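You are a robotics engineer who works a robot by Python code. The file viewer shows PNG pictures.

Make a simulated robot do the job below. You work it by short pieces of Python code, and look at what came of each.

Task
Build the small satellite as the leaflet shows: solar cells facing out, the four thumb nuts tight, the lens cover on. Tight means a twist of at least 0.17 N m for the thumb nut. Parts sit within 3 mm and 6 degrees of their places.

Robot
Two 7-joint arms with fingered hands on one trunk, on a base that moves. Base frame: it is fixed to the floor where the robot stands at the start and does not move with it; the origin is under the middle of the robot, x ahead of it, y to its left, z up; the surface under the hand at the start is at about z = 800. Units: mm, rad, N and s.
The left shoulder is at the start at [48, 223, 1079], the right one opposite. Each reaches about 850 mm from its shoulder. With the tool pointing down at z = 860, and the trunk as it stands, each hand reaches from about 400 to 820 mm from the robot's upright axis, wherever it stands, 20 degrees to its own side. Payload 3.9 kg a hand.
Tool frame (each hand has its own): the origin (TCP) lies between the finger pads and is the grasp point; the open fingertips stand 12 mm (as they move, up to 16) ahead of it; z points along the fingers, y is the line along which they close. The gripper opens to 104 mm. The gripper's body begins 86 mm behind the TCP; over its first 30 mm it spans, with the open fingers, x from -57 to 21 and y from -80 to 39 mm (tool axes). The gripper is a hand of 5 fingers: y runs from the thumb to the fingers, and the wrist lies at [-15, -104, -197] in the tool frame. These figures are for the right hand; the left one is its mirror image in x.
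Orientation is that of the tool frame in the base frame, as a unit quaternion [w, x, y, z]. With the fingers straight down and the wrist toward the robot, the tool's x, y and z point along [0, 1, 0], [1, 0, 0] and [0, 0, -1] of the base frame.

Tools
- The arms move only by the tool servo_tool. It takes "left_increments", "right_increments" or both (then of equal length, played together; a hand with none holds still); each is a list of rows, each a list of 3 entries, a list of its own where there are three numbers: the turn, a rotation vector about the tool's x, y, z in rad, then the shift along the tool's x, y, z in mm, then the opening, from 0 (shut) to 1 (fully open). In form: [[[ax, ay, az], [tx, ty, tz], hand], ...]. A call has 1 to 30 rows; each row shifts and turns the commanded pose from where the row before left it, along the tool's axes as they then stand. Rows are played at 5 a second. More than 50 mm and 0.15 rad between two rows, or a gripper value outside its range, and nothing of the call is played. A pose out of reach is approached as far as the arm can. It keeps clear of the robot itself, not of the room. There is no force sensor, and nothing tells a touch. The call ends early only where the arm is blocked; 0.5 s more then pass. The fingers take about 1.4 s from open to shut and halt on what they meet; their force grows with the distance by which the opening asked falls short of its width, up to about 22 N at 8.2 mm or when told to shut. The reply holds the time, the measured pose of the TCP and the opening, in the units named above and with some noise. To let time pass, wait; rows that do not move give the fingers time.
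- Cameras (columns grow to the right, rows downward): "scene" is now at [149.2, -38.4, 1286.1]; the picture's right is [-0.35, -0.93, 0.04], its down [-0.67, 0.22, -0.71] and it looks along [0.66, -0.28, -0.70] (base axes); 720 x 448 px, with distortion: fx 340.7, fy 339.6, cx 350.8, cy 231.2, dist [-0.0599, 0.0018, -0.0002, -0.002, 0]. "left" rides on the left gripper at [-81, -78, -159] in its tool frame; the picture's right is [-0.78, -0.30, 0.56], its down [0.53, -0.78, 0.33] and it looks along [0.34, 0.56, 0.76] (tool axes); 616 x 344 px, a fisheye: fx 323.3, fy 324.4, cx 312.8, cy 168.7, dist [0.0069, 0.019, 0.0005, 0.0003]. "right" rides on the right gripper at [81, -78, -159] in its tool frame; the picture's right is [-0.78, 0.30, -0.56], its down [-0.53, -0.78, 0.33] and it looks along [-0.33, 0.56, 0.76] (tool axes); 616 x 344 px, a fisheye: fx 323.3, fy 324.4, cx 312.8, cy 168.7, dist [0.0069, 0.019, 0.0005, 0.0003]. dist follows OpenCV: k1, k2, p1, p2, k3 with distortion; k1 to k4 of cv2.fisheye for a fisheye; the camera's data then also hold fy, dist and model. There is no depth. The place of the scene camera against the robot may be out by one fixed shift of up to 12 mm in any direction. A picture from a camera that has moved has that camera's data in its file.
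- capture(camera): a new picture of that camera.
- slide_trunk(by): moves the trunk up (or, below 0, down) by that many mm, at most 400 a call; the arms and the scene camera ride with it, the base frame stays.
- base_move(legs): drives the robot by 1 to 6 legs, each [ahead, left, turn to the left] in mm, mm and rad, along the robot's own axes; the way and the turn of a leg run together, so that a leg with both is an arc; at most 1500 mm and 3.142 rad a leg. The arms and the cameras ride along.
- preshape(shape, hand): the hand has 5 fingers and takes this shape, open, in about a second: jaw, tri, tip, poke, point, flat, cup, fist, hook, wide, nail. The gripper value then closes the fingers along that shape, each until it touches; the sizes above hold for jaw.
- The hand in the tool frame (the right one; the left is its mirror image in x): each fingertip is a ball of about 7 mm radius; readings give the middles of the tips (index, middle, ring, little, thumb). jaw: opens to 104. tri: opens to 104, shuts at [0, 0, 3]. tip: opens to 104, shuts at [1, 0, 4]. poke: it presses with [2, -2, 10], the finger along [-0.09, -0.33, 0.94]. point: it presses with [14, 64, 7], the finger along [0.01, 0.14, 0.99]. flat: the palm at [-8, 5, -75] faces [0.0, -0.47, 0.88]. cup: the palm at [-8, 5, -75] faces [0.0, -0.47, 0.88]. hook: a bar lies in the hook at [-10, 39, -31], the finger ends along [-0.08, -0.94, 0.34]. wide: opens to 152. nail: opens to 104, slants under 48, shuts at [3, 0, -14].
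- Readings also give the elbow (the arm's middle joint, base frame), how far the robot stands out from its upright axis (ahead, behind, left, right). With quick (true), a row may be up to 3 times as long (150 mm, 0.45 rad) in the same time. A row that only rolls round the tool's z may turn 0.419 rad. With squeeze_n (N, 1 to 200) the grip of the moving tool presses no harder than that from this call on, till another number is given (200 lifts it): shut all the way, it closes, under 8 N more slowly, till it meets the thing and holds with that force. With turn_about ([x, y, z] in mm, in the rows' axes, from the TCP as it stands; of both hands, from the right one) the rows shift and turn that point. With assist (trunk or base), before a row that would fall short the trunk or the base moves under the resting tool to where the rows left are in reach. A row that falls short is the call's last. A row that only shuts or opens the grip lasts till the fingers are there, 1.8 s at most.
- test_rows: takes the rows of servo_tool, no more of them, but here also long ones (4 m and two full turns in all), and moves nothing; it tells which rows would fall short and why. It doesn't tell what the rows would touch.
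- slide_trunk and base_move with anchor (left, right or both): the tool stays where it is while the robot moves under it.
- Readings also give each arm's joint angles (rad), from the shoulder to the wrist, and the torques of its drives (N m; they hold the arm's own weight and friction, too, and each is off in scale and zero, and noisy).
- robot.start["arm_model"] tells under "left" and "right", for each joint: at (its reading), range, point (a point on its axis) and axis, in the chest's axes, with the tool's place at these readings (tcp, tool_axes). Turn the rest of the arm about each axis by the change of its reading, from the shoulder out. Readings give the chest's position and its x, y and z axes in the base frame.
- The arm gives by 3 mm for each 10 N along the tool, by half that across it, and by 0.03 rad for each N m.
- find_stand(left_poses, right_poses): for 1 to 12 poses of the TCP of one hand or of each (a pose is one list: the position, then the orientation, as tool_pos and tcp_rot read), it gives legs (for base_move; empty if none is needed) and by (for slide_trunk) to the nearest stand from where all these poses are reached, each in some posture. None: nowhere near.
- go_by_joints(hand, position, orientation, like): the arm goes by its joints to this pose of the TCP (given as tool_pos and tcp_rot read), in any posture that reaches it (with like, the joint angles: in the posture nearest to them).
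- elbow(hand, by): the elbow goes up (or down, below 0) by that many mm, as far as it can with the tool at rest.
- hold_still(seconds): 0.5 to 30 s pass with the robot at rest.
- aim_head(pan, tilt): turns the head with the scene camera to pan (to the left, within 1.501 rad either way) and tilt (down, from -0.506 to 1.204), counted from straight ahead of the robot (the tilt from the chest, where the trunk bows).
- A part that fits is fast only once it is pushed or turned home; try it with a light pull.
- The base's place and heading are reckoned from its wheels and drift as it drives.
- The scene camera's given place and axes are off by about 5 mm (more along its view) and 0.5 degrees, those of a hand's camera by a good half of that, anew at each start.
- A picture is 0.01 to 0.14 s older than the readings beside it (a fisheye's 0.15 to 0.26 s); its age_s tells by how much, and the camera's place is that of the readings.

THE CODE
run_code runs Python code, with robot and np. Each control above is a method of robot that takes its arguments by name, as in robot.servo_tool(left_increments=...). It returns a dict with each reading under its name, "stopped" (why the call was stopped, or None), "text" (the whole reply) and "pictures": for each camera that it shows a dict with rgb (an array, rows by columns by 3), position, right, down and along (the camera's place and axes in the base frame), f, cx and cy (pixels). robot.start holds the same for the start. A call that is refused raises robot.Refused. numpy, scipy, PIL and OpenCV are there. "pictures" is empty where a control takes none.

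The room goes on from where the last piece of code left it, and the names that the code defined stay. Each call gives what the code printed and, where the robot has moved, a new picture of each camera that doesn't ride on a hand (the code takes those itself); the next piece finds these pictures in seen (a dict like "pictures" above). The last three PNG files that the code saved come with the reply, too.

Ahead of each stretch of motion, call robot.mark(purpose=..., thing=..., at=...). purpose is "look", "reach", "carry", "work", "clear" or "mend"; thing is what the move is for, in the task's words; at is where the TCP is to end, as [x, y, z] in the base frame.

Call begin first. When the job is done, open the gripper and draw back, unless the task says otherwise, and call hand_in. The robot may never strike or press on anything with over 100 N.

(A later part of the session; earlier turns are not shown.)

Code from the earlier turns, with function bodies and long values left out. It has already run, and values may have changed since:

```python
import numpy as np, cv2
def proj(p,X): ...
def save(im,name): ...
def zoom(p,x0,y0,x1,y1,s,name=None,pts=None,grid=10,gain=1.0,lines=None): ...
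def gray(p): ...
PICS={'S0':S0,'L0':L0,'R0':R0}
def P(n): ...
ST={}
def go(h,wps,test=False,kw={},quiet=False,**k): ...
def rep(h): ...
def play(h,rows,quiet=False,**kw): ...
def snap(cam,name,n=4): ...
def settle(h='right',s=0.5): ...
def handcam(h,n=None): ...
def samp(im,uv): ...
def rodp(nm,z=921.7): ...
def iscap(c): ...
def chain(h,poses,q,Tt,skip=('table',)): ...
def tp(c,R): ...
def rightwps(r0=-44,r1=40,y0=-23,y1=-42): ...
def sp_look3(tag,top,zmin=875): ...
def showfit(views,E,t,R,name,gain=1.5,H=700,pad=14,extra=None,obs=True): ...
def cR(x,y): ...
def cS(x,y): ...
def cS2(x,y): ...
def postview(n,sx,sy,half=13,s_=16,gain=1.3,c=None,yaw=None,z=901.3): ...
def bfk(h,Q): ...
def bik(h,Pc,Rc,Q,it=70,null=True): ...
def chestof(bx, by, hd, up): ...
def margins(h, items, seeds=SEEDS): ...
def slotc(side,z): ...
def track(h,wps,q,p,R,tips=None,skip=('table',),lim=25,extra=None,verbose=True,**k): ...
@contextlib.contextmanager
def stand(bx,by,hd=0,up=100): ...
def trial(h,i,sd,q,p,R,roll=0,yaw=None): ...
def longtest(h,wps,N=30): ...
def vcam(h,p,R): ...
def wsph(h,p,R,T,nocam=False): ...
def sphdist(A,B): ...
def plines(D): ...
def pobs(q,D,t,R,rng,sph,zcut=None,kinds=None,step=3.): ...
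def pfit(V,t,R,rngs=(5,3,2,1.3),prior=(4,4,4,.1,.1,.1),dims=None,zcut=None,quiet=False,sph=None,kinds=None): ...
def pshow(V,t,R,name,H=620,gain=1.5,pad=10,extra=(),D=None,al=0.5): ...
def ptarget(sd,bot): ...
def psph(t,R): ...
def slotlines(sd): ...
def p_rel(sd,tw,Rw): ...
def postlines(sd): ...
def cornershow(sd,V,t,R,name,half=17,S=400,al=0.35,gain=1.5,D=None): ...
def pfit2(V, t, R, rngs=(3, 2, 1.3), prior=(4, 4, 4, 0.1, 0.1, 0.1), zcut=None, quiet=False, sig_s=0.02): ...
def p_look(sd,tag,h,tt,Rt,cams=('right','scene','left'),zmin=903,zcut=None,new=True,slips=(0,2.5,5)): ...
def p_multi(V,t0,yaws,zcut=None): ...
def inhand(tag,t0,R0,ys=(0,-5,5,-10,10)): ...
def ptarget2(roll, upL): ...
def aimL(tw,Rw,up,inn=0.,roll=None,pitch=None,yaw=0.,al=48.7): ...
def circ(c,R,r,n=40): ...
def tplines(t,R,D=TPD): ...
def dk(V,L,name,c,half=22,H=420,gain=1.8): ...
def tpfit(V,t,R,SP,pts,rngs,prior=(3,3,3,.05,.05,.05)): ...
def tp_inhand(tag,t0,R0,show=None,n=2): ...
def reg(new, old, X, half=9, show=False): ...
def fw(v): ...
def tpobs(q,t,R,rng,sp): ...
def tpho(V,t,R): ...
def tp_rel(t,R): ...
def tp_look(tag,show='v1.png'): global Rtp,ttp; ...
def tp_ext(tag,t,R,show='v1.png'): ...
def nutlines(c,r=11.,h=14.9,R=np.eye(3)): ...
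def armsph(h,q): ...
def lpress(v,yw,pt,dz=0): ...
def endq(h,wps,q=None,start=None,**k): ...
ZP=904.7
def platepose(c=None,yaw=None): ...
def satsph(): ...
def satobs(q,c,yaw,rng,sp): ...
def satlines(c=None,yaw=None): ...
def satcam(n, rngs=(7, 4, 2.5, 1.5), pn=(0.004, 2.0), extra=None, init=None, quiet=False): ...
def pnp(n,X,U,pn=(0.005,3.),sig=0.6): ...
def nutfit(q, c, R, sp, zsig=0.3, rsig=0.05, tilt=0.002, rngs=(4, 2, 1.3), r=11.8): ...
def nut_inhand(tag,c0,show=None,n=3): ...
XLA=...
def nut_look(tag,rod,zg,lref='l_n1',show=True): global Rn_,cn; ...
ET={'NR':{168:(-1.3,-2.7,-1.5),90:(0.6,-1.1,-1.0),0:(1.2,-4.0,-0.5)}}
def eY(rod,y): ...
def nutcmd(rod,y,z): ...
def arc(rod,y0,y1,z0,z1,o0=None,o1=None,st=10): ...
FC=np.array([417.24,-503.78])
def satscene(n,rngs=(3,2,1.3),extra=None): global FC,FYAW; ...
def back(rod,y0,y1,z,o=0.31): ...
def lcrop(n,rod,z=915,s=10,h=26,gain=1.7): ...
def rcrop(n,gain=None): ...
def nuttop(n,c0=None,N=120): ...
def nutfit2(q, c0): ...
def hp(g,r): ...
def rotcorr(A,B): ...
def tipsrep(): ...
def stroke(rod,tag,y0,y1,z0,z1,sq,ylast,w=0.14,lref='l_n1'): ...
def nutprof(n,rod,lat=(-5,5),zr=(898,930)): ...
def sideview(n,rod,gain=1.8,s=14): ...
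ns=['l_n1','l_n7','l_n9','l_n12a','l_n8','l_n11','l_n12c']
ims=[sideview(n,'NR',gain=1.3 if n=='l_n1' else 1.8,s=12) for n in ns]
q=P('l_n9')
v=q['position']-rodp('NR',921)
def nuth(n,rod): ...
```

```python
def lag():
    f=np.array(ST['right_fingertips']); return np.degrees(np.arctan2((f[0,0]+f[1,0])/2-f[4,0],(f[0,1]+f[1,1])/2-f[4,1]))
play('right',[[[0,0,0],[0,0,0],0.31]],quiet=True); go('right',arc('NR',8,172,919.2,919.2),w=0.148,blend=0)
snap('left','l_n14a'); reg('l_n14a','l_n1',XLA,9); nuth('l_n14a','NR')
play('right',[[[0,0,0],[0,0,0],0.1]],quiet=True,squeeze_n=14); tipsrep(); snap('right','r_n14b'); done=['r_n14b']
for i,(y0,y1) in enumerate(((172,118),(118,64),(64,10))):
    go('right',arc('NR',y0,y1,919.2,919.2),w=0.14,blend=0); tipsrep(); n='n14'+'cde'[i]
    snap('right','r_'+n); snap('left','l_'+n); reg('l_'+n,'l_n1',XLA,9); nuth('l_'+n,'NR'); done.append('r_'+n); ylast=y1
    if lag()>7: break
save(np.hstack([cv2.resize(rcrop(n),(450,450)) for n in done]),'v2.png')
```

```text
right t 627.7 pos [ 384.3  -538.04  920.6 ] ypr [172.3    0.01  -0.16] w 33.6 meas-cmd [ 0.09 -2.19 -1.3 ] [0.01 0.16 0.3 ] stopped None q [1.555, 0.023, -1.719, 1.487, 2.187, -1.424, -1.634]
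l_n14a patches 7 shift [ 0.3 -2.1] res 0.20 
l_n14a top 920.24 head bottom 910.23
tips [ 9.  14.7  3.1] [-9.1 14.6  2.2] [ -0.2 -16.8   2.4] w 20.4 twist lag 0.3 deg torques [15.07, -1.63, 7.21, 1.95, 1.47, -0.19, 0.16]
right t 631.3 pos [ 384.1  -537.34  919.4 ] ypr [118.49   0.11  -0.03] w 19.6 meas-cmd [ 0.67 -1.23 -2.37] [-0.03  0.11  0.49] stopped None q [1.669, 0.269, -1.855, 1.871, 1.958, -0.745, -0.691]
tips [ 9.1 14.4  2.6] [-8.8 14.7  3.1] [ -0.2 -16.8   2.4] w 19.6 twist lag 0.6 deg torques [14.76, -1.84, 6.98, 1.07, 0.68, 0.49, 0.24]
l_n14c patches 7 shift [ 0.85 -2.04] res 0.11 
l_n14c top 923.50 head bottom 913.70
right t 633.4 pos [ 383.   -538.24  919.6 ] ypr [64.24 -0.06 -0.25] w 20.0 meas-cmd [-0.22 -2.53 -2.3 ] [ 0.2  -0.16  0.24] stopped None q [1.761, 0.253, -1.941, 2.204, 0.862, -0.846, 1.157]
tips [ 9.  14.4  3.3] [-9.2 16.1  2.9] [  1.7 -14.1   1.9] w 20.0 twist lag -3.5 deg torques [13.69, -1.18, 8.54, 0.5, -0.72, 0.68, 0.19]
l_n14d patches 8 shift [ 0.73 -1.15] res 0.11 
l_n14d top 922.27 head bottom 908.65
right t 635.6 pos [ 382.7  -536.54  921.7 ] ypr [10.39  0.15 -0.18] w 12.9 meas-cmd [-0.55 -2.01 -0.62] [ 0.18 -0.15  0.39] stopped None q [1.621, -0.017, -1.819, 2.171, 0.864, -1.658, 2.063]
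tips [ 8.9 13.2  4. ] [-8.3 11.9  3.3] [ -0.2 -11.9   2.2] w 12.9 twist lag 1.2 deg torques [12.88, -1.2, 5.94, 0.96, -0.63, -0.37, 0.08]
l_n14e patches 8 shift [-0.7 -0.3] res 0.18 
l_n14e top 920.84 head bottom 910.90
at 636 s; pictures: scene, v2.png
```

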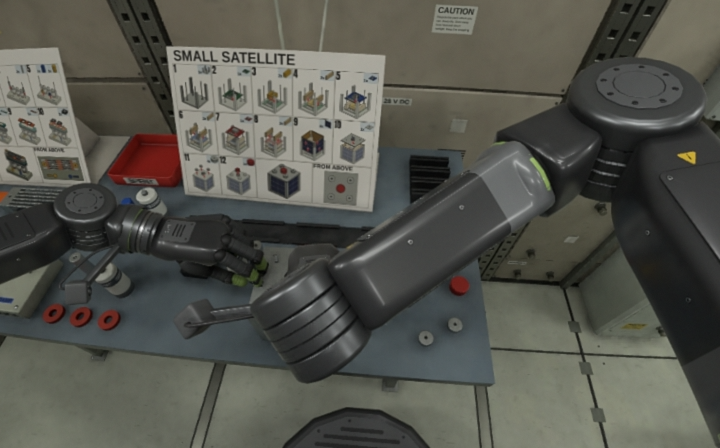

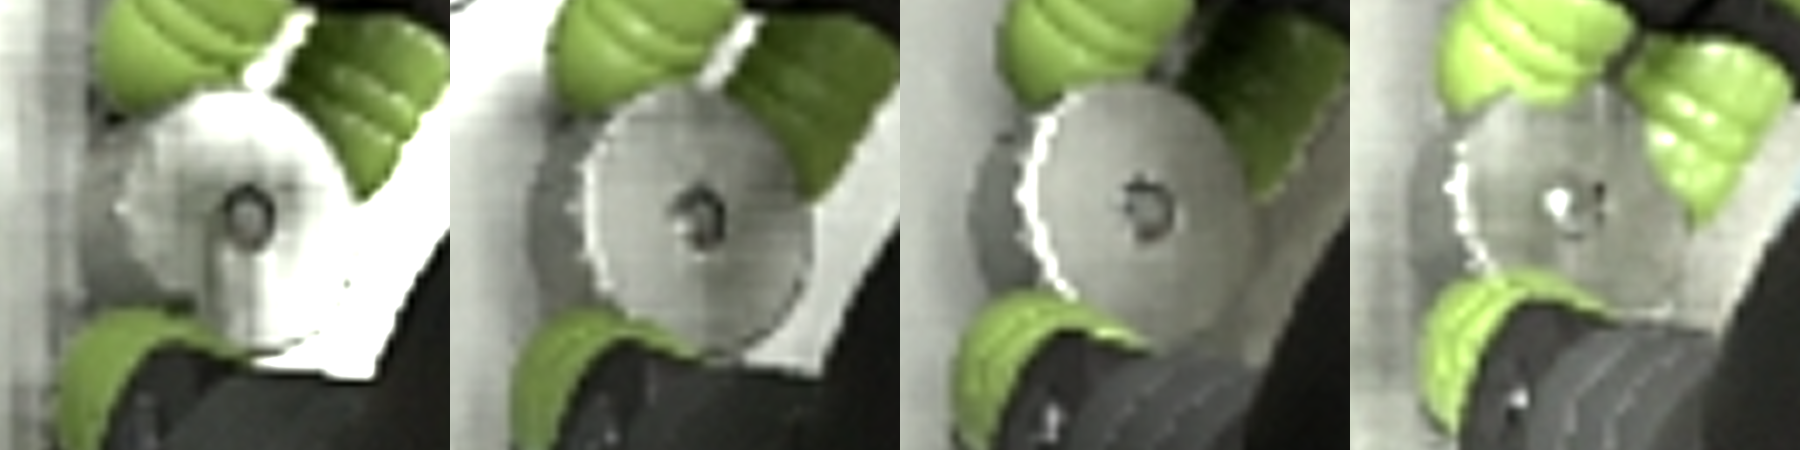

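```python
snap('left','l_n14f'); reg('l_n14f','l_n1',XLA,9,True); snap('right','r_n14f'); snap('scene','s_n14f')
def sideview(n,rod,gain=1.8,s=9,hw=28):
    q=P(n); c=rodp(rod,0); v=q['position']-c; v[2]=0; v/=np.linalg.norm(v); sd=np.array([-v[1],v[0],0]); Z=np.arange(944,894,-1/s); Ls=np.arange(-hw,hw,1/s)
    im=np.clip(samp(q['rgb'].astype(np.float32),proj(q,c+Z[:,None,None]*np.array([0,0,1.])+Ls[None,:,None]*sd))*gain,0,255).astype(np.uint8).copy()
    for z in range(900,941,5): y=int((944-z)*s); cv2.line(im,(0,y),(25,y),(255,255,0),1); cv2.putText(im,str(z),(28,y+4),0,0.4,(255,255,0),1)
    return im
save(np.vstack([np.hstack([sideview(n,'NR') for n in('l_n13c','l_n14a','l_n14c')]),np.hstack([sideview(n,'NR') for n in('l_n14d','l_n14e','l_n14f')])]),'v1.png')
save(np.hstack([zoom(P(n),220,140,400,320,4.5,gain=2.2) for n in('r_n13c','r_n14f')]),'v2.png'); rep('left'); tipsrep()
```

```text
l_n14f patches 8 shift [-0.69 -0.3 ] res 0.20 [[-0.1, -0.5], [-0.8, -0.4], [-0.8, -0.2], [-0.6, -0.2], [-0.5, 0.0], [-0.8, -0.5], [-1.3, 0.1], [-0.4, -0.9]]
left t 635.6 pos [ 418.5  -432.64  907.6 ] ypr [-88.85   0.28 -30.6 ] w 19.2 meas-cmd [ 1.77 -2.13  1.15] [-0.6  -0.29  0.15] stopped None q [0.819, 1.325, -1.201, 1.946, 2.555, -0.866, -1.644]
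tips [ 8.9 13.2  4. ] [-8.3 11.9  3.3] [ -0.2 -11.9   2.2] w 12.9 twist lag 1.2 deg torques [12.88, -1.2, 5.94, 0.96, -0.63, -0.37, 0.08]
at 636 s; pictures: v1.png, v2.png
```

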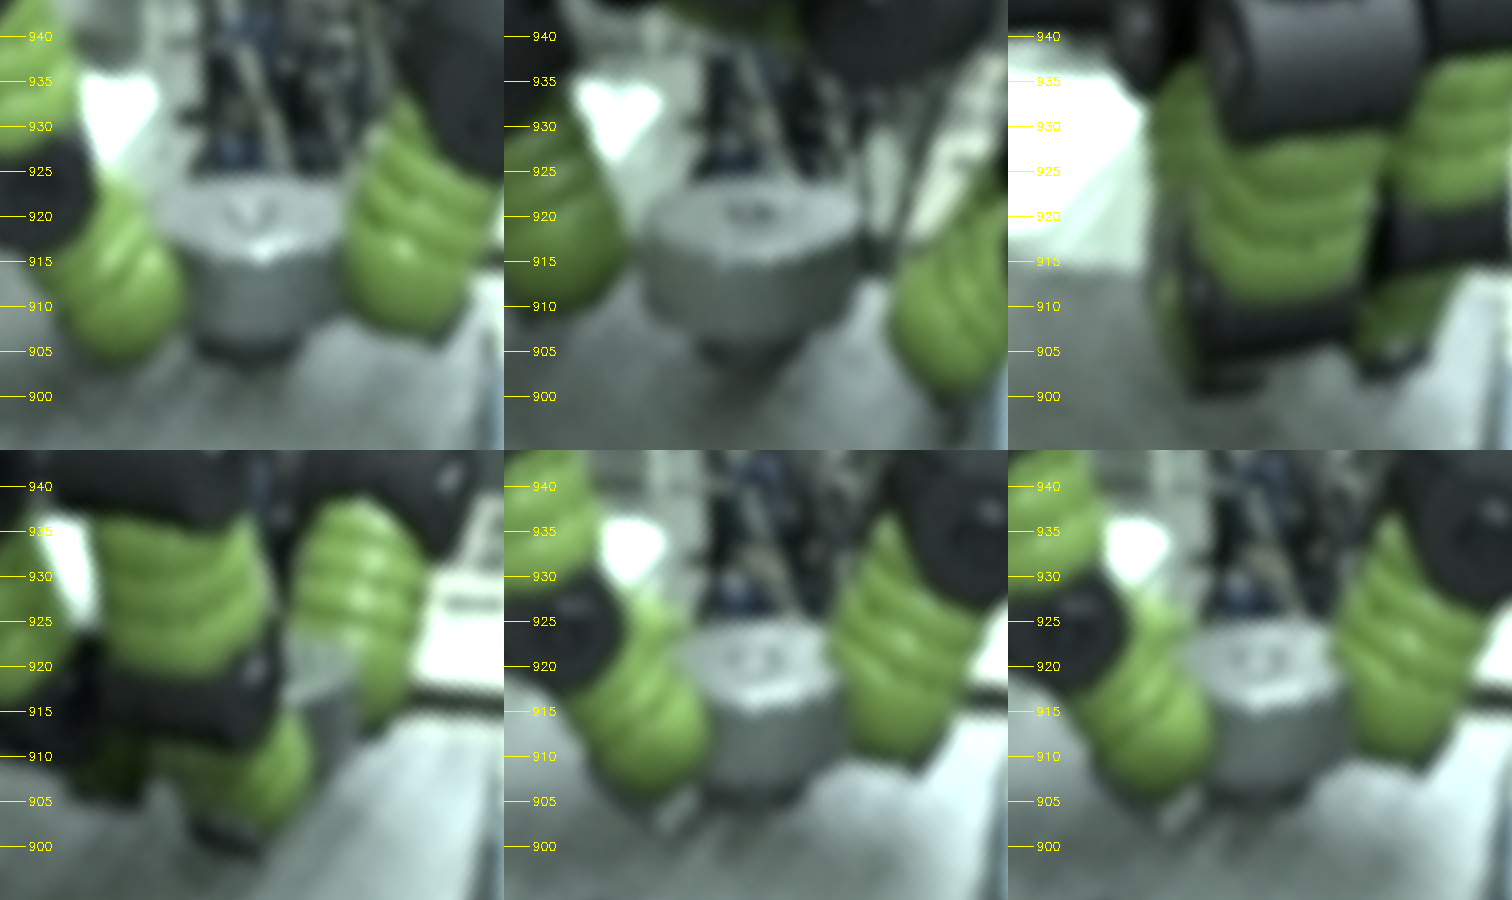

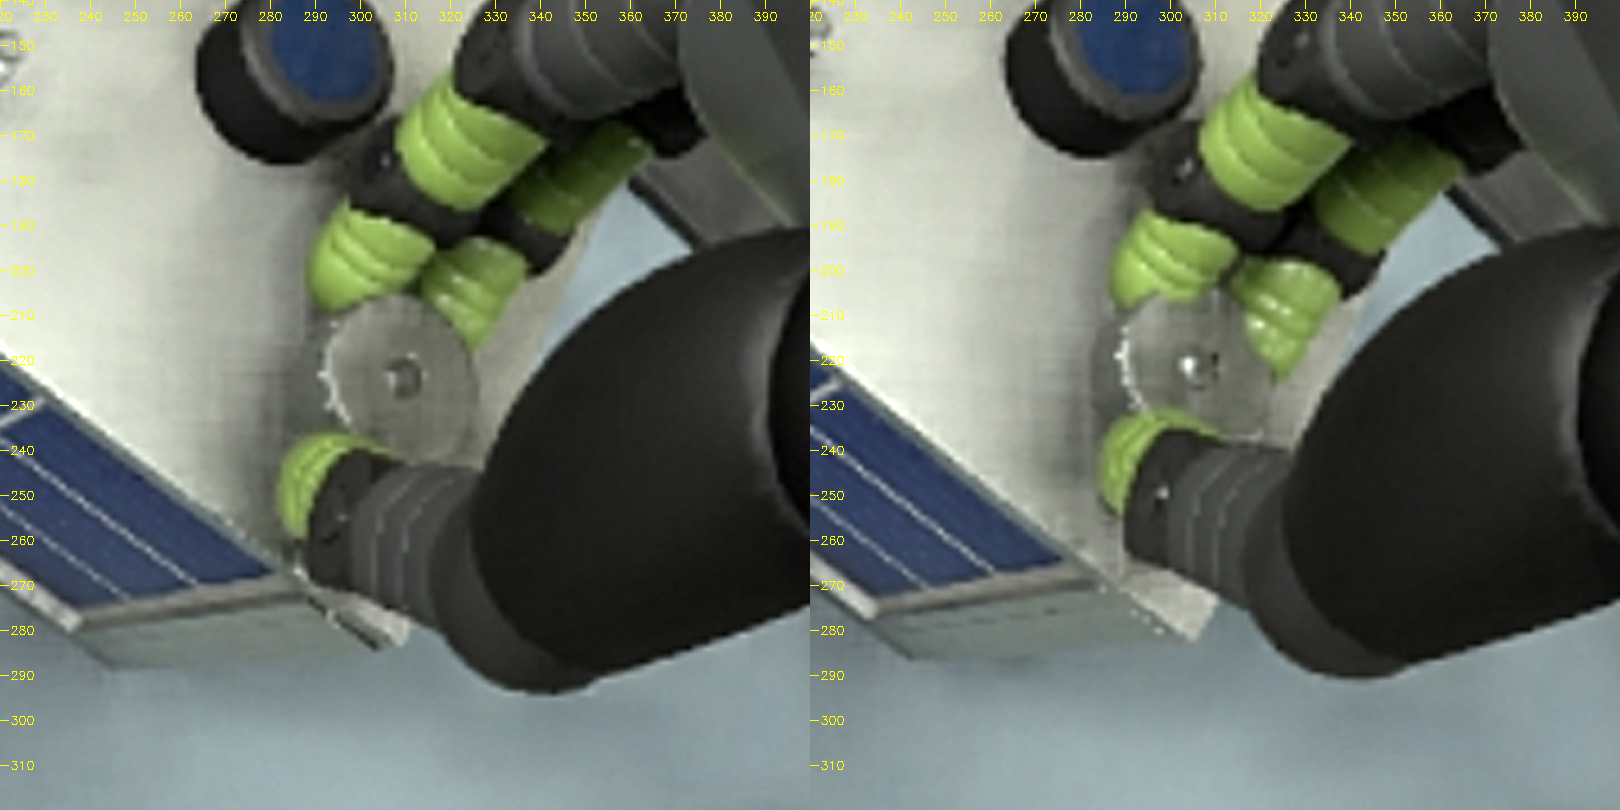

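```python
play('right',[[[0,0,0],[0,0,0],0.31]],quiet=True); go('right',arc('NR',10,170,919.0,919.0),w=0.148,blend=0)
snap('left','l_n15a'); reg('l_n15a','l_n1',XLA,9); nuth('l_n15a','NR'); snap('right','r_n15a')
play('right',[[[0,0,0],[0,0,0],0.1]],quiet=True,squeeze_n=14); tipsrep(); snap('right','r_n15b'); done=['r_n15b']
for i,(y0,y1) in enumerate(((170,90),(90,14))):
    go('right',arc('NR',y0,y1,919.0,919.0),w=0.14,blend=0); tipsrep(); n='n15'+'cde'[i]
    snap('right','r_'+n); snap('left','l_'+n); reg('l_'+n,'l_n1',XLA,9); done.append('r_'+n); ylast=y1
    if lag()>7: break
nuth('l_'+n,'NR')
save(np.hstack([cv2.resize(rcrop(n),(450,450)) for n in done]),'v2.png')
save(np.hstack([sideview(k,'NR') for k in('l_n14a','l_n15a','l_'+n)]),'v1.png')
```

```text
right t 641.7 pos [ 383.8  -538.34  919.9 ] ypr [170.67   0.09  -0.07] w 33.8 meas-cmd [-0.41 -2.51 -1.8 ] [-0.07  0.09  0.67] stopped None q [1.56, 0.03, -1.724, 1.497, 2.19, -1.401, -1.611]
l_n15a patches 7 shift [ 0.05 -0.22] res 0.10 
l_n15a top 921.03 head bottom 910.75
tips [ 7.8 14.2  2.8] [-9.3 16.   2.6] [  0.1 -15.6   1.8] w 21.9 twist lag -1.6 deg torques [14.85, -1.89, 7.52, 1.49, 1.24, 0.07, 0.09]
right t 645.7 pos [ 383.9  -538.94  920.7 ] ypr [90.58 -0.12 -0.11] w 19.2 meas-cmd [ 0.8  -2.51 -0.8 ] [ 0.11 -0.11  0.58] stopped None q [1.918, 0.23, -2.098, 2.077, 1.374, -0.407, 0.379]
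tips [ 9.1 14.2  2.8] [-10.6  16.7   3.5] [  0.9 -14.3   2. ] w 19.2 twist lag -3.2 deg torques [14.39, 0.69, 5.75, -1.81, -0.36, 0.31, 0.06]
l_n15c patches 8 shift [-0.17 -1.07] res 0.11 
right t 649.2 pos [ 384.8  -536.24  920.8 ] ypr [14.38  0.03 -0.41] w 15.7 meas-cmd [ 1.54 -1.64 -1.29] [ 0.13 -0.39  0.38] stopped None q [1.627, 0.005, -1.819, 2.189, 0.84, -1.621, 2.0]
tips [ 8.5 12.5  2.7] [-7.8 15.3  2.8] [  0.9 -11.6   1. ] w 15.7 twist lag -1.2 deg torques [12.59, -0.29, 5.38, 1.44, 0.25, -0.97, -0.05]
l_n15d patches 6 shift [-0.69 -2.55] res 0.16 
l_n15d top 919.61 head bottom 909.87
at 649 s; pictures: scene, v2.png, v1.png
```

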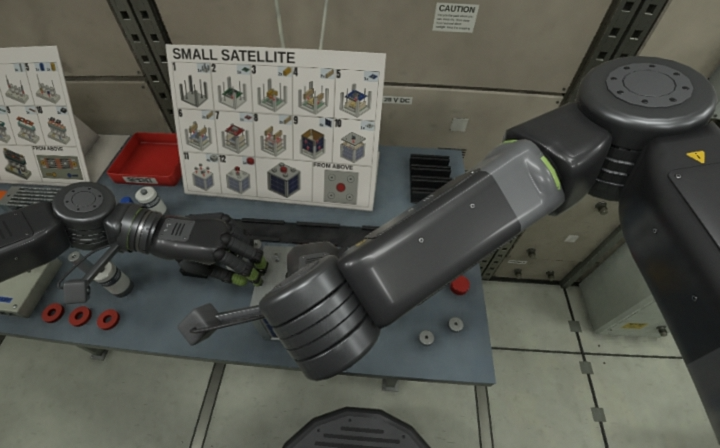

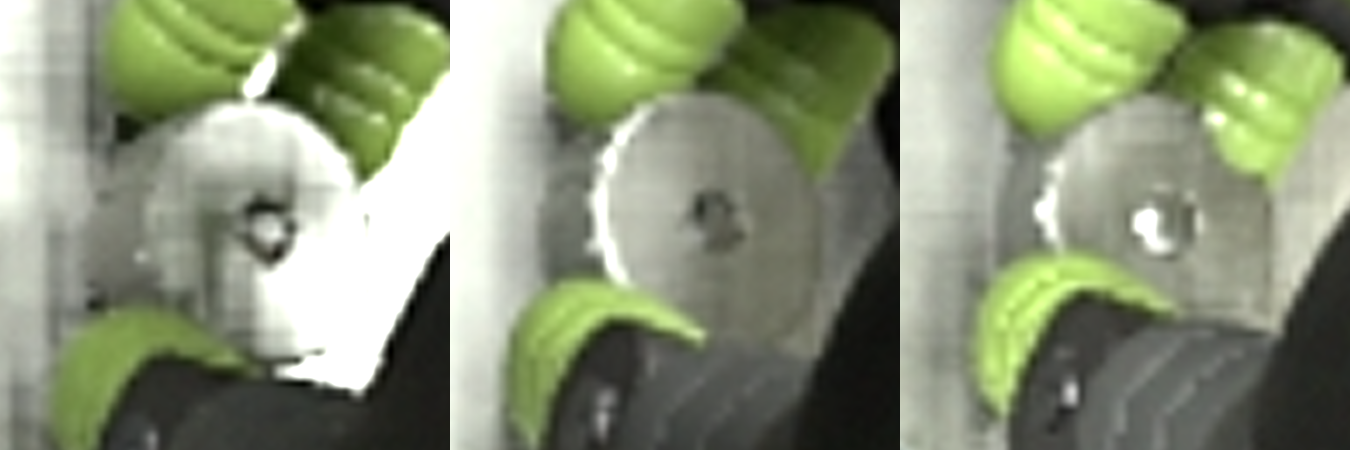

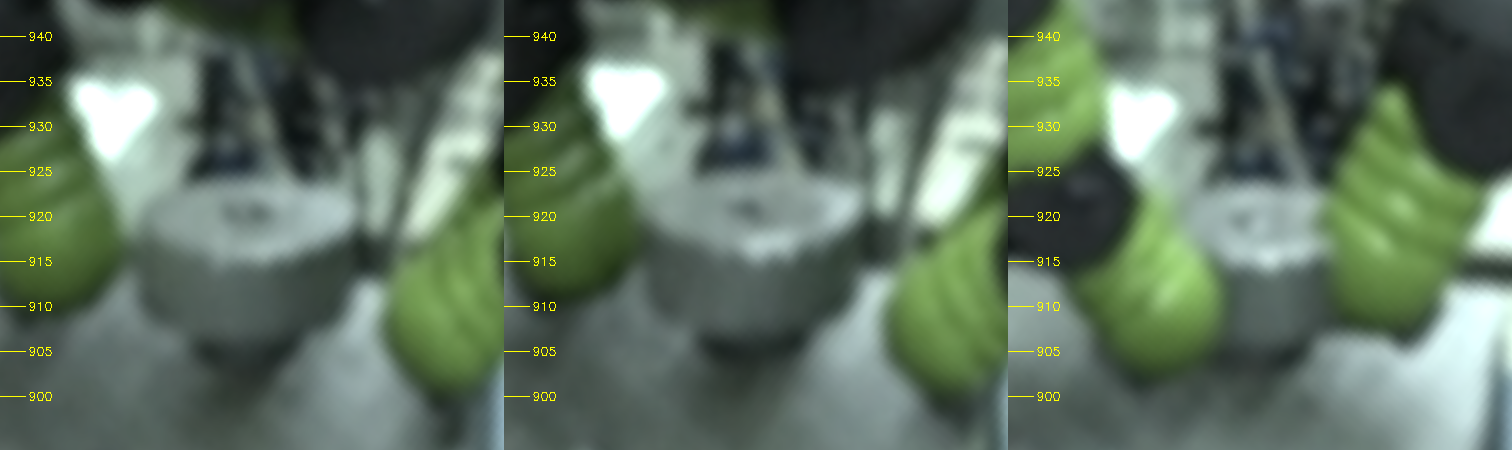

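```python
XLA2=XLA+[fw([-60,-60,ZP]),fw([-60,0,ZP])]
play('right',[[[0,0,0],[0,0,0],0.31]],quiet=True); go('right',arc('NR',14,166,918.8,918.8),w=0.148,blend=0)
snap('left','l_n16a'); reg('l_n16a','l_n1',XLA2,9,True); nuth('l_n16a','NR'); snap('right','r_n16a')
play('right',[[[0,0,0],[0,0,0],0.1]],quiet=True,squeeze_n=10); tipsrep(); snap('right','r_n16b'); done=['r_n16b']
for i,(y0,y1) in enumerate(((166,116),(116,66),(66,16))):
    go('right',arc('NR',y0,y1,918.8,918.8),w=0.14,blend=0); tipsrep(); n='n16'+'cde'[i]
    snap('right','r_'+n); snap('left','l_'+n); reg('l_'+n,'l_n1',XLA2,9); done.append('r_'+n); ylast=y1
    if lag()>5: break
nuth('l_'+n,'NR'); rep('left'); print(ST['chest position'])
save(np.hstack([cv2.resize(rcrop(n),(450,450)) for n in done]),'v2.png')
save(np.hstack([sideview(k,'NR') for k in('l_n13a','l_n16a','l_'+n)]),'v1.png')
```

```text
right t 655.2 pos [ 384.5  -537.84  919.9 ] ypr [166.52   0.02  -0.16] w 33.2 meas-cmd [ 0.32 -2.03 -1.59] [0.02 0.16 0.52] stopped None q [1.56, 0.054, -1.723, 1.522, 2.19, -1.358, -1.555]
l_n16a patches 7 shift [-0.79 -1.93] res 0.08 [[-0.5, -1.9], [-0.5, -1.9], [-0.9, -2.4], [-1.0, -2.5], [-0.8, -2.5], [-1.2, -1.1], [-0.0, -0.6]]
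l_n16a top 919.64 head bottom 909.65
tips [ 8.5 15.2  3.6] [-8.7 14.7  2.8] [ -0.2 -18.4   1.6] w 23.1 twist lag 0.2 deg torques [14.63, -3.02, 7.47, 2.21, 1.61, -0.01, 0.18]
right t 658.9 pos [ 385.2  -539.14  919.2 ] ypr [116.49  -0.17   0.28] w 19.2 meas-cmd [ 1.79 -3.02 -2.17] [-0.17 -0.27  0.49] stopped None q [1.698, 0.267, -1.885, 1.885, 1.953, -0.707, -0.651]
tips [ 7.9 13.9  4.1] [-9.5 14.9  3.4] [  0.9 -16.8   2.6] w 19.2 twist lag -3.1 deg torques [13.98, -1.06, 7.51, 2.0, 0.8, 0.57, 0.2]
l_n16c patches 7 shift [-0.97 -1.83] res 0.08 
right t 660.9 pos [ 384.2  -537.04  920.5 ] ypr [66.69 -0.2  -0.16] w 18.0 meas-cmd [ 0.99 -1.28 -0.99] [ 0.06 -0.25  0.69] stopped None q [1.745, 0.264, -1.944, 2.189, 0.876, -0.813, 1.089]
tips [ 7.8 14.3  2.7] [-8.7 15.1  3.7] [ -0.3 -15.1   3.8] w 18.0 twist lag -0.3 deg torques [12.84, -0.76, 6.61, 0.87, -0.34, 0.28, 0.21]
l_n16d patches 8 shift [ 0.05 -2.  ] res 0.16 
right t 662.8 pos [ 384.6  -536.74  919.3 ] ypr [16.42 -0.23 -0.46] w 17.7 meas-cmd [ 1.33 -2.1  -2.58] [-0.09 -0.5   0.42] stopped None q [1.623, 0.021, -1.822, 2.196, 0.824, -1.599, 1.962]
tips [ 7.9 15.   4.2] [-8.7 15.1  3.7] [  1.  -15.7   3.2] w 17.7 twist lag -2.6 deg torques [12.18, -1.52, 7.18, 2.12, -0.08, 0.0, 0.06]
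l_n16e patches 8 shift [-0.08 -2.41] res 0.12 
l_n16e top 919.75 head bottom 909.53
left t 662.8 pos [ 418.6  -432.74  908.1 ] ypr [-89.02   0.09 -30.85] w 18.1 meas-cmd [ 1.87 -2.23  1.65] [-0.85 -0.1  -0.02] stopped None q [0.841, 1.33, -1.222, 1.95, 2.566, -0.864, -1.646]
[74.0, -620.8, 1185.2]
at 663 s; pictures: scene, v2.png, v1.png
```

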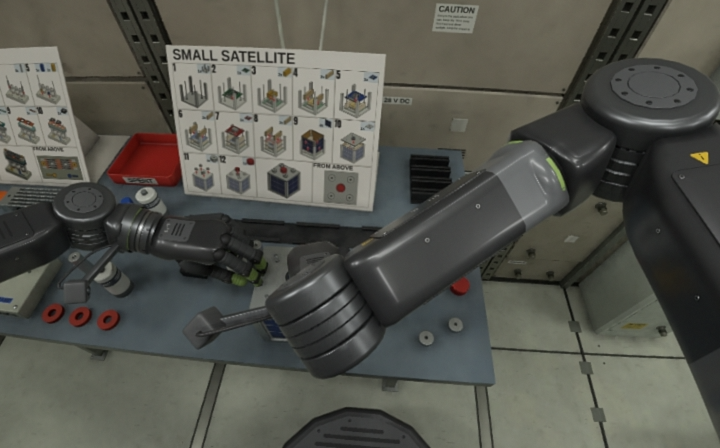

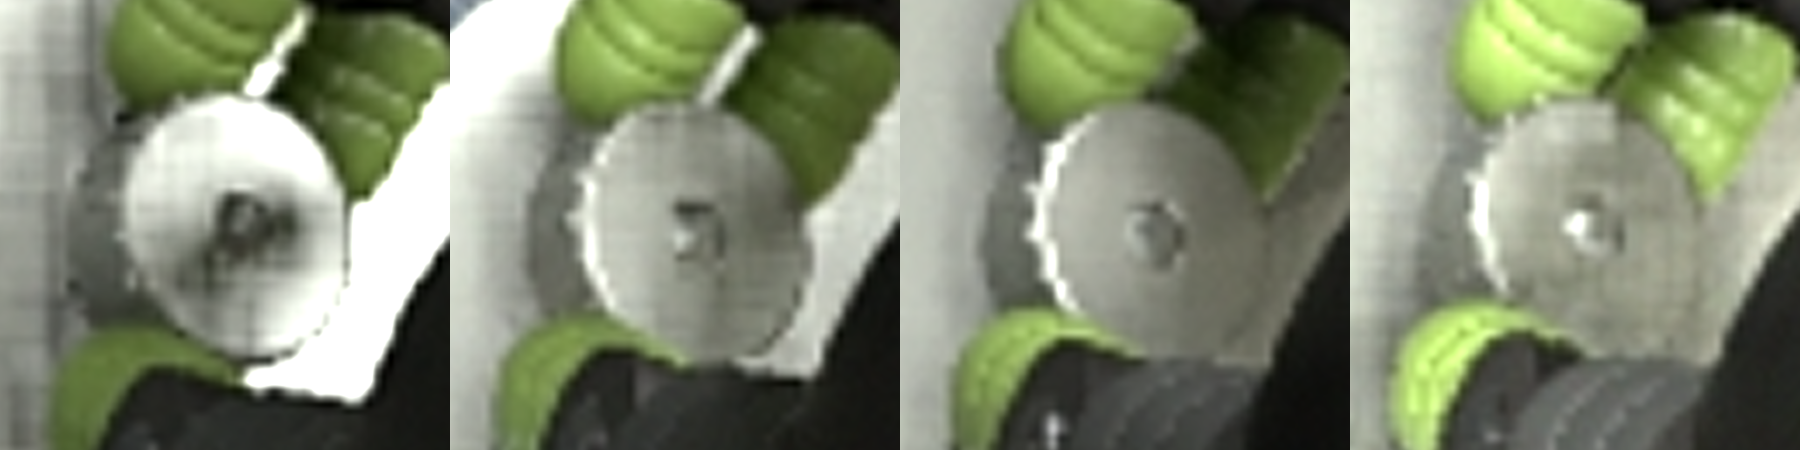

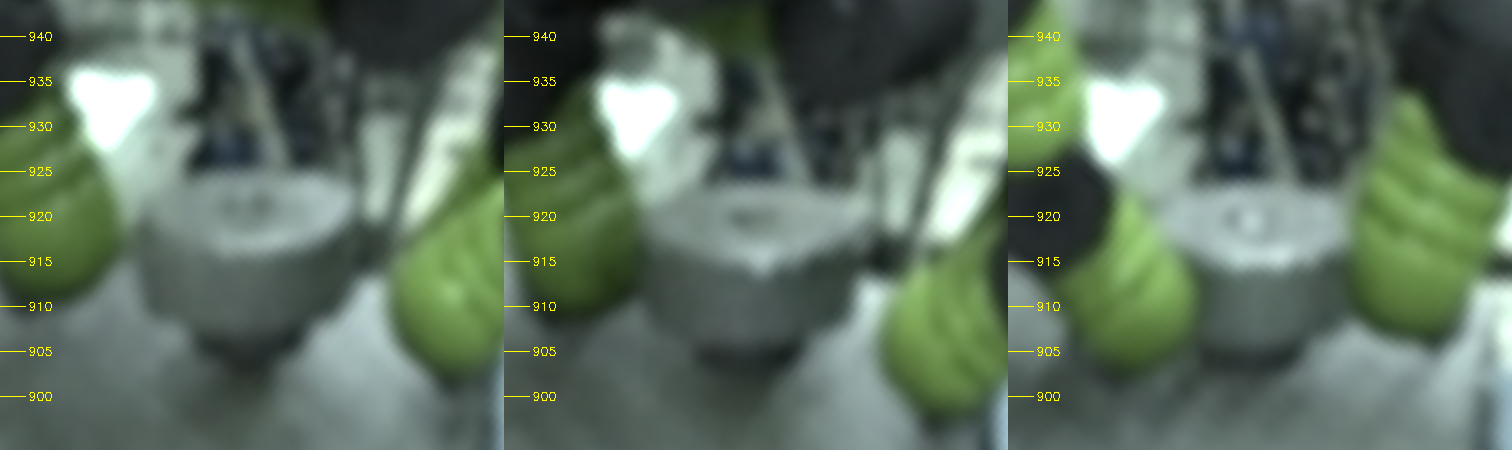

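```python
def edgez(n,rod,lat,zr,sign):
    Z,G=nutprof(n,rod,lat,(895,940)); g=G.mean(1); d=sign*np.gradient(cv2.GaussianBlur(g[:,None].astype(np.float32),(0,0),3)[:,0]); m=(Z>zr[0])&(Z<zr[1]); w=np.clip(d*m-0.5*(d*m).max(),0,None); return (w*Z).sum()/w.sum()
ns=['l_n7','l_n8','l_n9','l_n11','l_n12a','l_n12c','l_n13a','l_n13c','l_n14a','l_n14f','l_n15a','l_n15d','l_n16a','l_n16e']
def lensz(n):
    q=P(n); c=np.r_[FC,0]; v=q['position']-c; v[2]=0; v/=np.linalg.norm(v); s=np.array([-v[1],v[0],0]); Z=np.arange(892,908,0.1); X=c+Z[:,None,None]*np.array([0,0,1.])+np.arange(4,9,.5)[None,:,None]*s
    return Z,samp(gray(q),proj(q,X)).mean(1)
for n in ns:
    out=[edgez(n,'NR',(-6,-1),(921,928),-1),edgez(n,'NR',(-4,4),(903,911),1)]
    for lat in((-27,-22),(22,26),(-36,-32),(30,33)): out.append(edgez(n,'NR',lat,(909,918),-1))
    print(n,np.round(out,2))
save(np.vstack([np.hstack([sideview(k,'NR',hw=50,s=8) for k in r]) for r in(('l_n1','l_n12a'),('l_n16a','l_n16e'))]),'v1.png')
```

```text
code333:2: RuntimeWarning: invalid value encountered in scalar divide
  Z,G=nutprof(n,rod,lat,(895,940)); g=G.mean(1); d=sign*np.gradient(cv2.GaussianBlur(g[:,None].astype(np.float32),(0,0),3)[:,0]); m=(Z>zr[0])&(Z<zr[1]); w=np.clip(d*m-0.5*(d*m).max(),0,None); return (w*Z).sum()/w.sum()
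l_n7 [925.98 908.48 911.15 910.97    nan 913.89]
l_n8 [925.73 907.88 916.78 914.39 917.79 914.17]
l_n9 [925.63 907.84 909.78 909.44    nan 915.13]
l_n11 [925.07 907.43 913.66 913.95 917.08 913.45]
l_n12a [925.38 907.51 910.38 911.74    nan 909.17]
l_n12c [924.6  907.06 914.16 913.37 917.3  913.22]
l_n13a [924.98 907.12 909.65 912.94    nan 909.13]
l_n13c [924.24 906.41 915.49 913.86 917.46 913.24]
l_n14a [924.16 906.38 909.11 913.87    nan 909.19]
l_n14f [924.74 907.   916.95 914.53 909.2  914.17]
l_n15a [924.94 906.97 909.77 913.03    nan 909.07]
l_n15d [923.5  905.82 914.06 912.38 916.55 911.97]
l_n16a [923.54 905.85 909.13 912.63    nan 913.14]
l_n16e [923.63 905.71 913.36 912.72 916.26 912.54]
at 663 s; pictures: v1.png
```

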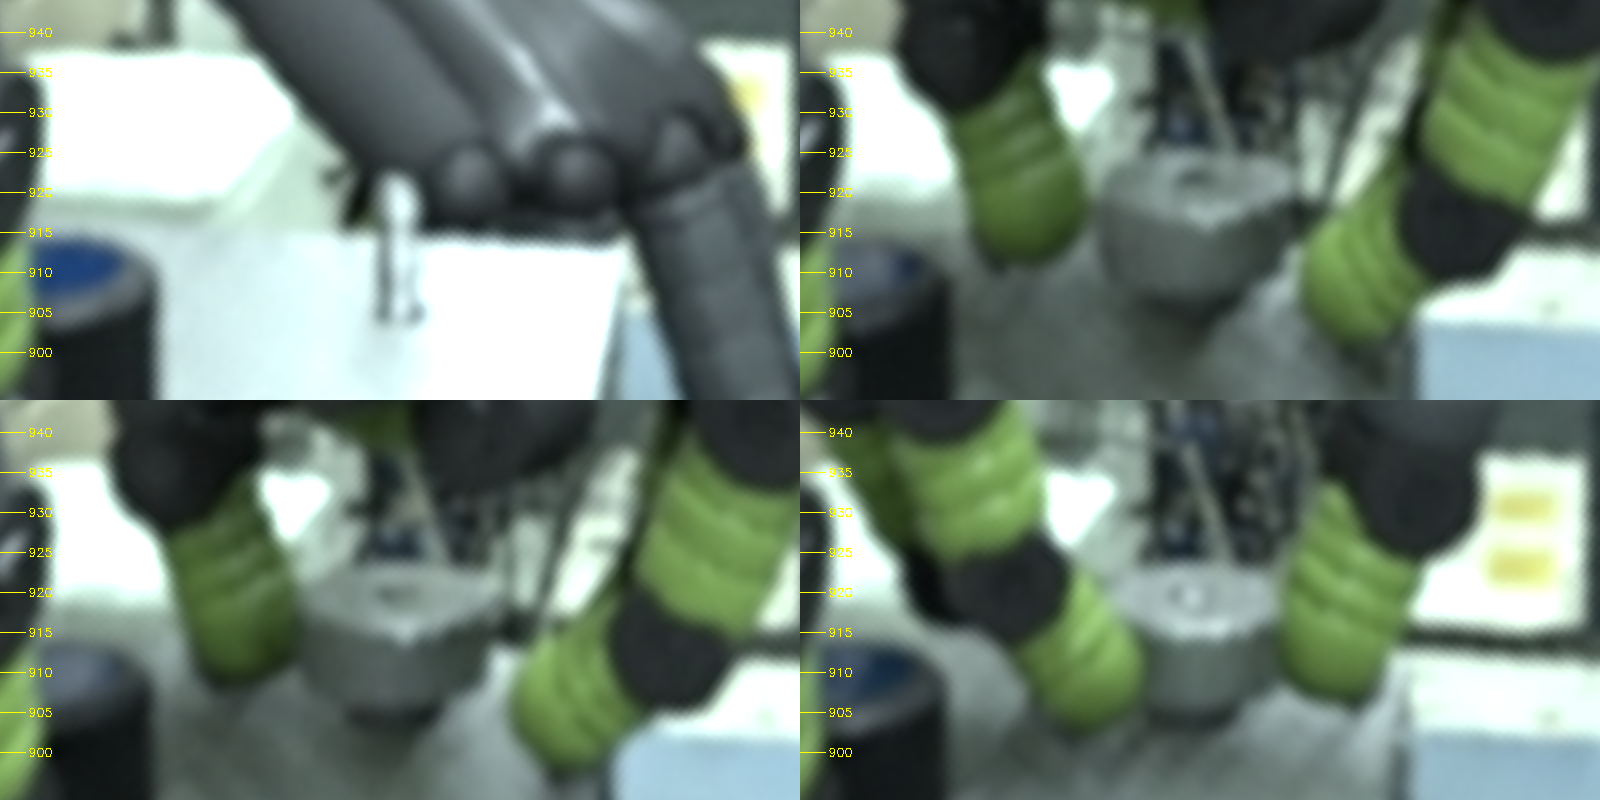

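```python
for n in ['l_n1']+ns:
    a=edgez(n,'NR',(-6,-1),(921,928),-1); b=edgez(n,'NR',(-4,4),(903,911),1); l=edgez(n,'NR',(-43,-37),(910,918),1)
    print(n,'lens %.2f  top-lens %.2f  headbottom-lens %.2f'%(l,a-l,b-l))
```

```text
l_n1 lens 914.22  top-lens 8.06  headbottom-lens -8.46
l_n7 lens 914.77  top-lens 11.21  headbottom-lens -6.30
l_n8 lens 914.93  top-lens 10.79  headbottom-lens -7.06
l_n9 lens 915.26  top-lens 10.37  headbottom-lens -7.42
l_n11 lens 914.47  top-lens 10.60  headbottom-lens -7.04
l_n12a lens 914.91  top-lens 10.47  headbottom-lens -7.40
l_n12c lens 914.10  top-lens 10.49  headbottom-lens -7.05
l_n13a lens 914.24  top-lens 10.74  headbottom-lens -7.12
l_n13c lens 913.70  top-lens 10.54  headbottom-lens -7.29
l_n14a lens 916.48  top-lens 7.68  headbottom-lens -10.10
l_n14f lens 914.74  top-lens 10.00  headbottom-lens -7.74
l_n15a lens 915.40  top-lens 9.54  headbottom-lens -8.43
l_n15d lens 913.99  top-lens 9.51  headbottom-lens -8.17
l_n16a lens 915.95  top-lens 7.59  headbottom-lens -10.10
l_n16e lens 913.84  top-lens 9.80  headbottom-lens -8.13
at 663 s; pictures: none, as the robot has not moved
```

```python
def ribs(n,show=True):
    q=dict(handcam('right'),rgb=PICS[n]['rgb'],name='x'); c,R=nutfit2(q,np.array([-0.5,-0.5,-1.1]))
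    an=np.radians(np.arange(-130,50,0.5)); rr=np.arange(9.5,16,0.1); X=c+rr[:,None,None]*np.stack([np.cos(an),np.sin(an),0*an],-1)[None]
    G=samp(gray(q),proj(q,X)); G=G*130/np.median(G[:10]); return G,c
def showribs(ns,name):
    out=[]
    for n in ns:
        G,c=ribs(n); im=np.clip(cv2.resize(G,None,fx=4,fy=2.6,interpolation=cv2.INTER_CUBIC),0,255).astype(np.uint8)
        for a in range(-120,50,10): x=int((a+130)*8); cv2.line(im,(x,0),(x,8),255,1); cv2.putText(im,str(a),(x-12,22),0,0.4,255,1)
        cv2.putText(im,n,(5,60),0,0.6,255,1); out.append(im)
    save(np.vstack(out),name)
snap('right','r_n17a',8)
for t_,(y0,y1) in zip('bc',((16,10),(10,4))):
    go('right',arc('NR',y0,y1,918.8,918.8),w=0.06,blend=0); tipsrep(); settle('right',0.5); snap('right','r_n17'+t_,8)
showribs(['r_n17a','r_n17b','r_n17c'],'v1.png'); save(np.hstack([rcrop('r_n17'+k) for k in'abc']),'v2.png')
```

```text
right t 663.9 pos [ 384.9  -536.74  919.4 ] ypr [10.23 -0.04 -0.48] w 17.7 meas-cmd [ 1.65 -2.21 -2.52] [ 0.04 -0.48  0.23] stopped None q [1.606, -0.014, -1.806, 2.171, 0.85, -1.679, 2.051]
tips [ 7.9 15.   4.2] [-8.7 15.1  3.7] [  1.  -15.7   3.2] w 17.7 twist lag -2.6 deg torques [12.55, -1.9, 7.12, 1.97, -0.29, -0.41, 0.11]
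right t 664.4 pos [ 385.   -536.74  919.4 ] ypr [10.23 -0.04 -0.48] w 17.7 meas-cmd [ 1.75 -2.21 -2.52] [ 0.04 -0.48  0.23] stopped None q [1.604, -0.014, -1.806, 2.171, 0.85, -1.679, 2.051]
right t 665.7 pos [ 384.8  -536.44  919.1 ] ypr [ 4.14  0.31 -0.34] w 17.7 meas-cmd [ 1.58 -2.03 -2.87] [ 0.34 -0.31  0.14] stopped None q [1.508, -0.03, -1.747, 2.143, 0.829, -1.813, 2.077]
tips [ 8.2 14.   4.1] [-8.7 15.1  3.7] [  1.  -15.7   3.2] w 17.7 twist lag -2.4 deg torques [11.62, -2.14, 6.12, 2.45, -0.15, -0.2, 0.05]
right t 666.2 pos [ 384.8  -536.44  919.1 ] ypr [ 4.14  0.31 -0.34] w 17.7 meas-cmd [ 1.58 -2.03 -2.87] [ 0.34 -0.31  0.14] stopped None q [1.508, -0.03, -1.747, 2.143, 0.827, -1.813, 2.077]
at 666 s; pictures: scene, v1.png, v2.png
```

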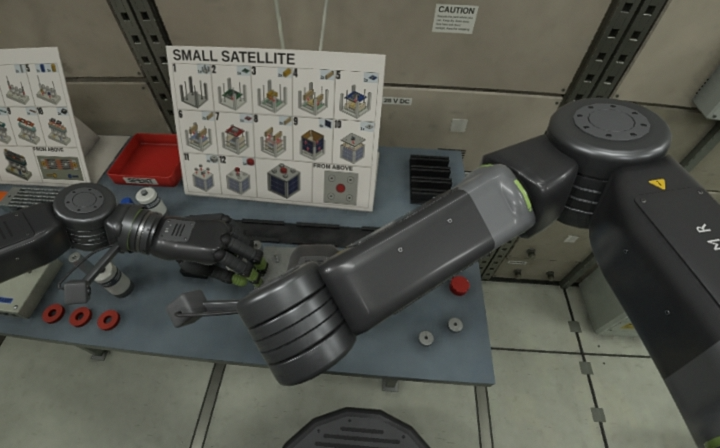

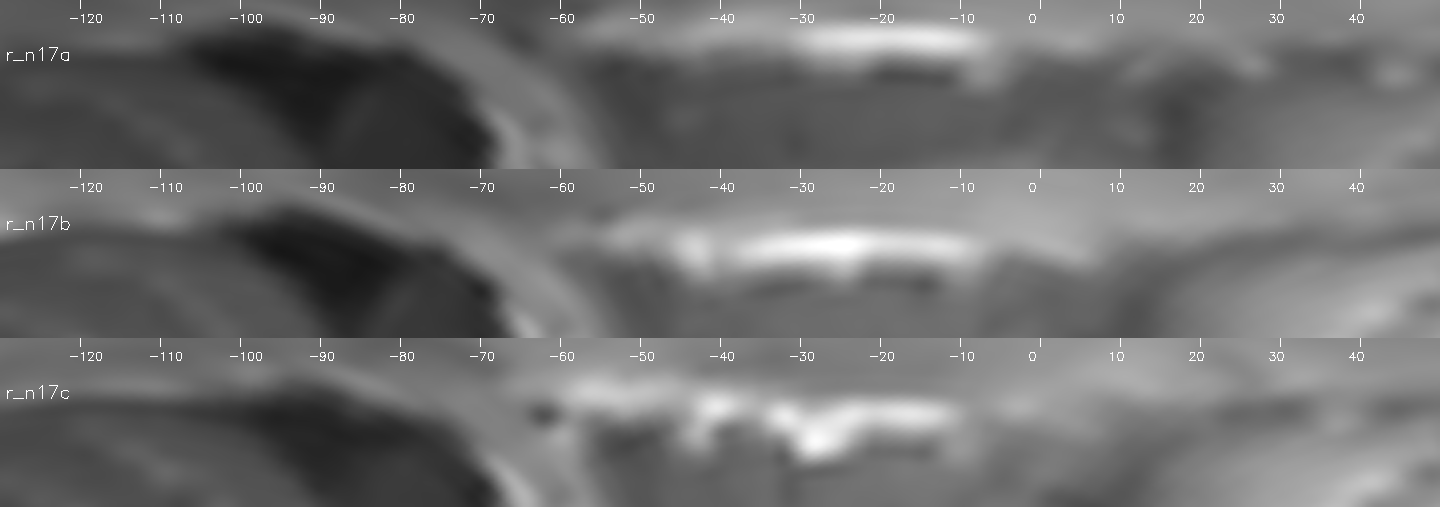

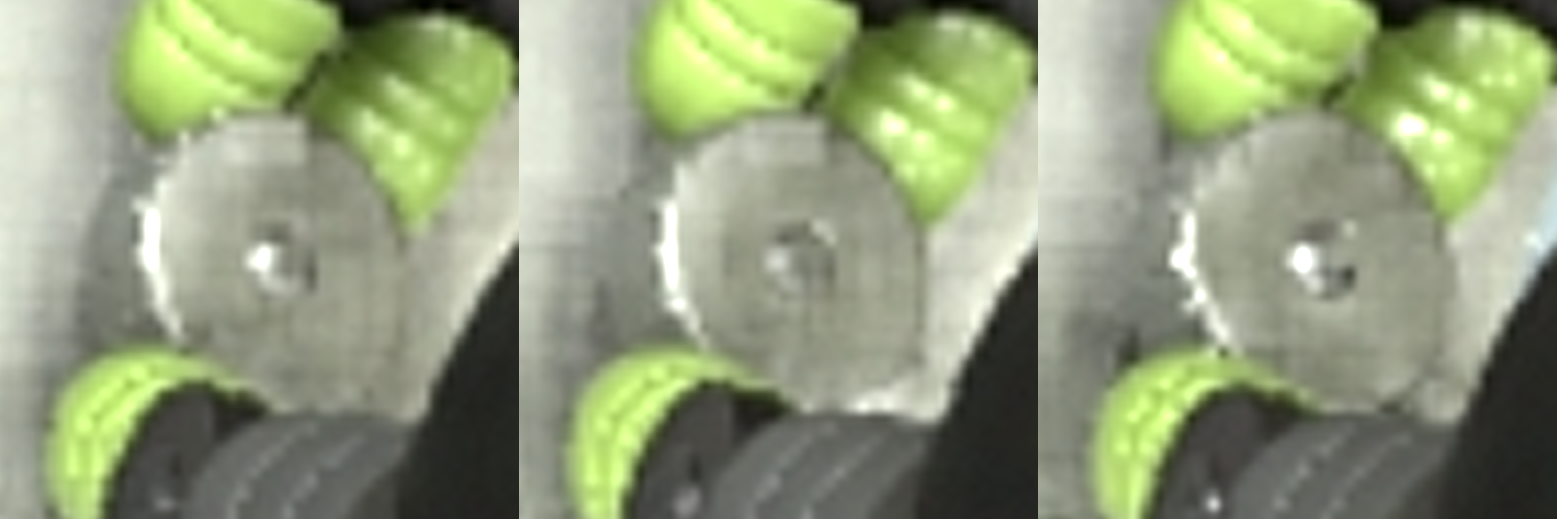

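```python
def stroke(rod,tag,y0,y1,z,sq,ylast,w=0.14,lref='l_n1',X=None):
    play('right',[[[0,0,0],[0,0,0],0.31]],quiet=True); go('right',arc(rod,ylast,y0,z,z),w=0.148,blend=0,quiet=True)
    snap('right','r_'+tag+'a'); snap('left','l_'+tag+'a'); reg('l_'+tag+'a',lref,XLA2 if X is None else X,9)
    play('right',[[[0,0,0],[0,0,0],0.1]],quiet=True,squeeze_n=sq); tipsrep(); snap('right','r_'+tag+'b')
    go('right',arc(rod,y0,y1,z,z),w=w,blend=0); tipsrep()
    snap('right','r_'+tag+'c',6); snap('left','l_'+tag+'c'); reg('l_'+tag+'c',lref,XLA2 if X is None else X,9); nuth('l_'+tag+'a',rod); nuth('l_'+tag+'c',rod)
    save(np.vstack([np.hstack([cv2.resize(sideview('l_'+tag+k,rod,hw=38),(778,510)) for k in'ac']),np.hstack([rcrop('r_'+tag+k,1.2 if k!='c' else None) for k in'abc'])[:,:1556]]),'v2.png')
stroke('NR','n18',170,10,918.6,10,4)
```

```text
l_n18a patches 8 shift [-0.52 -2.3 ] res 0.10 
tips [ 8.4 13.7  2.9] [-8.5 13.4  2.7] [  0.7 -16.7   2.9] w 18.4 twist lag -1.4 deg torques [14.28, -2.43, 6.89, 1.67, 1.26, -0.07, 0.1]
right t 678.7 pos [ 384.8  -537.64  918.8 ] ypr [10.46 -0.1  -0.23] w 20.0 meas-cmd [ 1.55 -3.11 -2.92] [-0.06 -0.25  0.46] stopped None q [1.573, -0.005, -1.794, 2.171, 0.833, -1.695, 2.025]
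tips [ 8.6 14.9  2.7] [-8.3 15.3  2.6] [  0.2 -16.2   2.9] w 20.0 twist lag -0.1 deg torques [12.08, -2.43, 6.71, 1.85, -0.42, 0.0, 0.16]
l_n18c patches 8 shift [ 0.51 -2.46] res 0.14 
l_n18a top 918.87 head bottom 908.92
l_n18c top 919.00 head bottom 908.89
at 679 s; pictures: scene, v2.png
```

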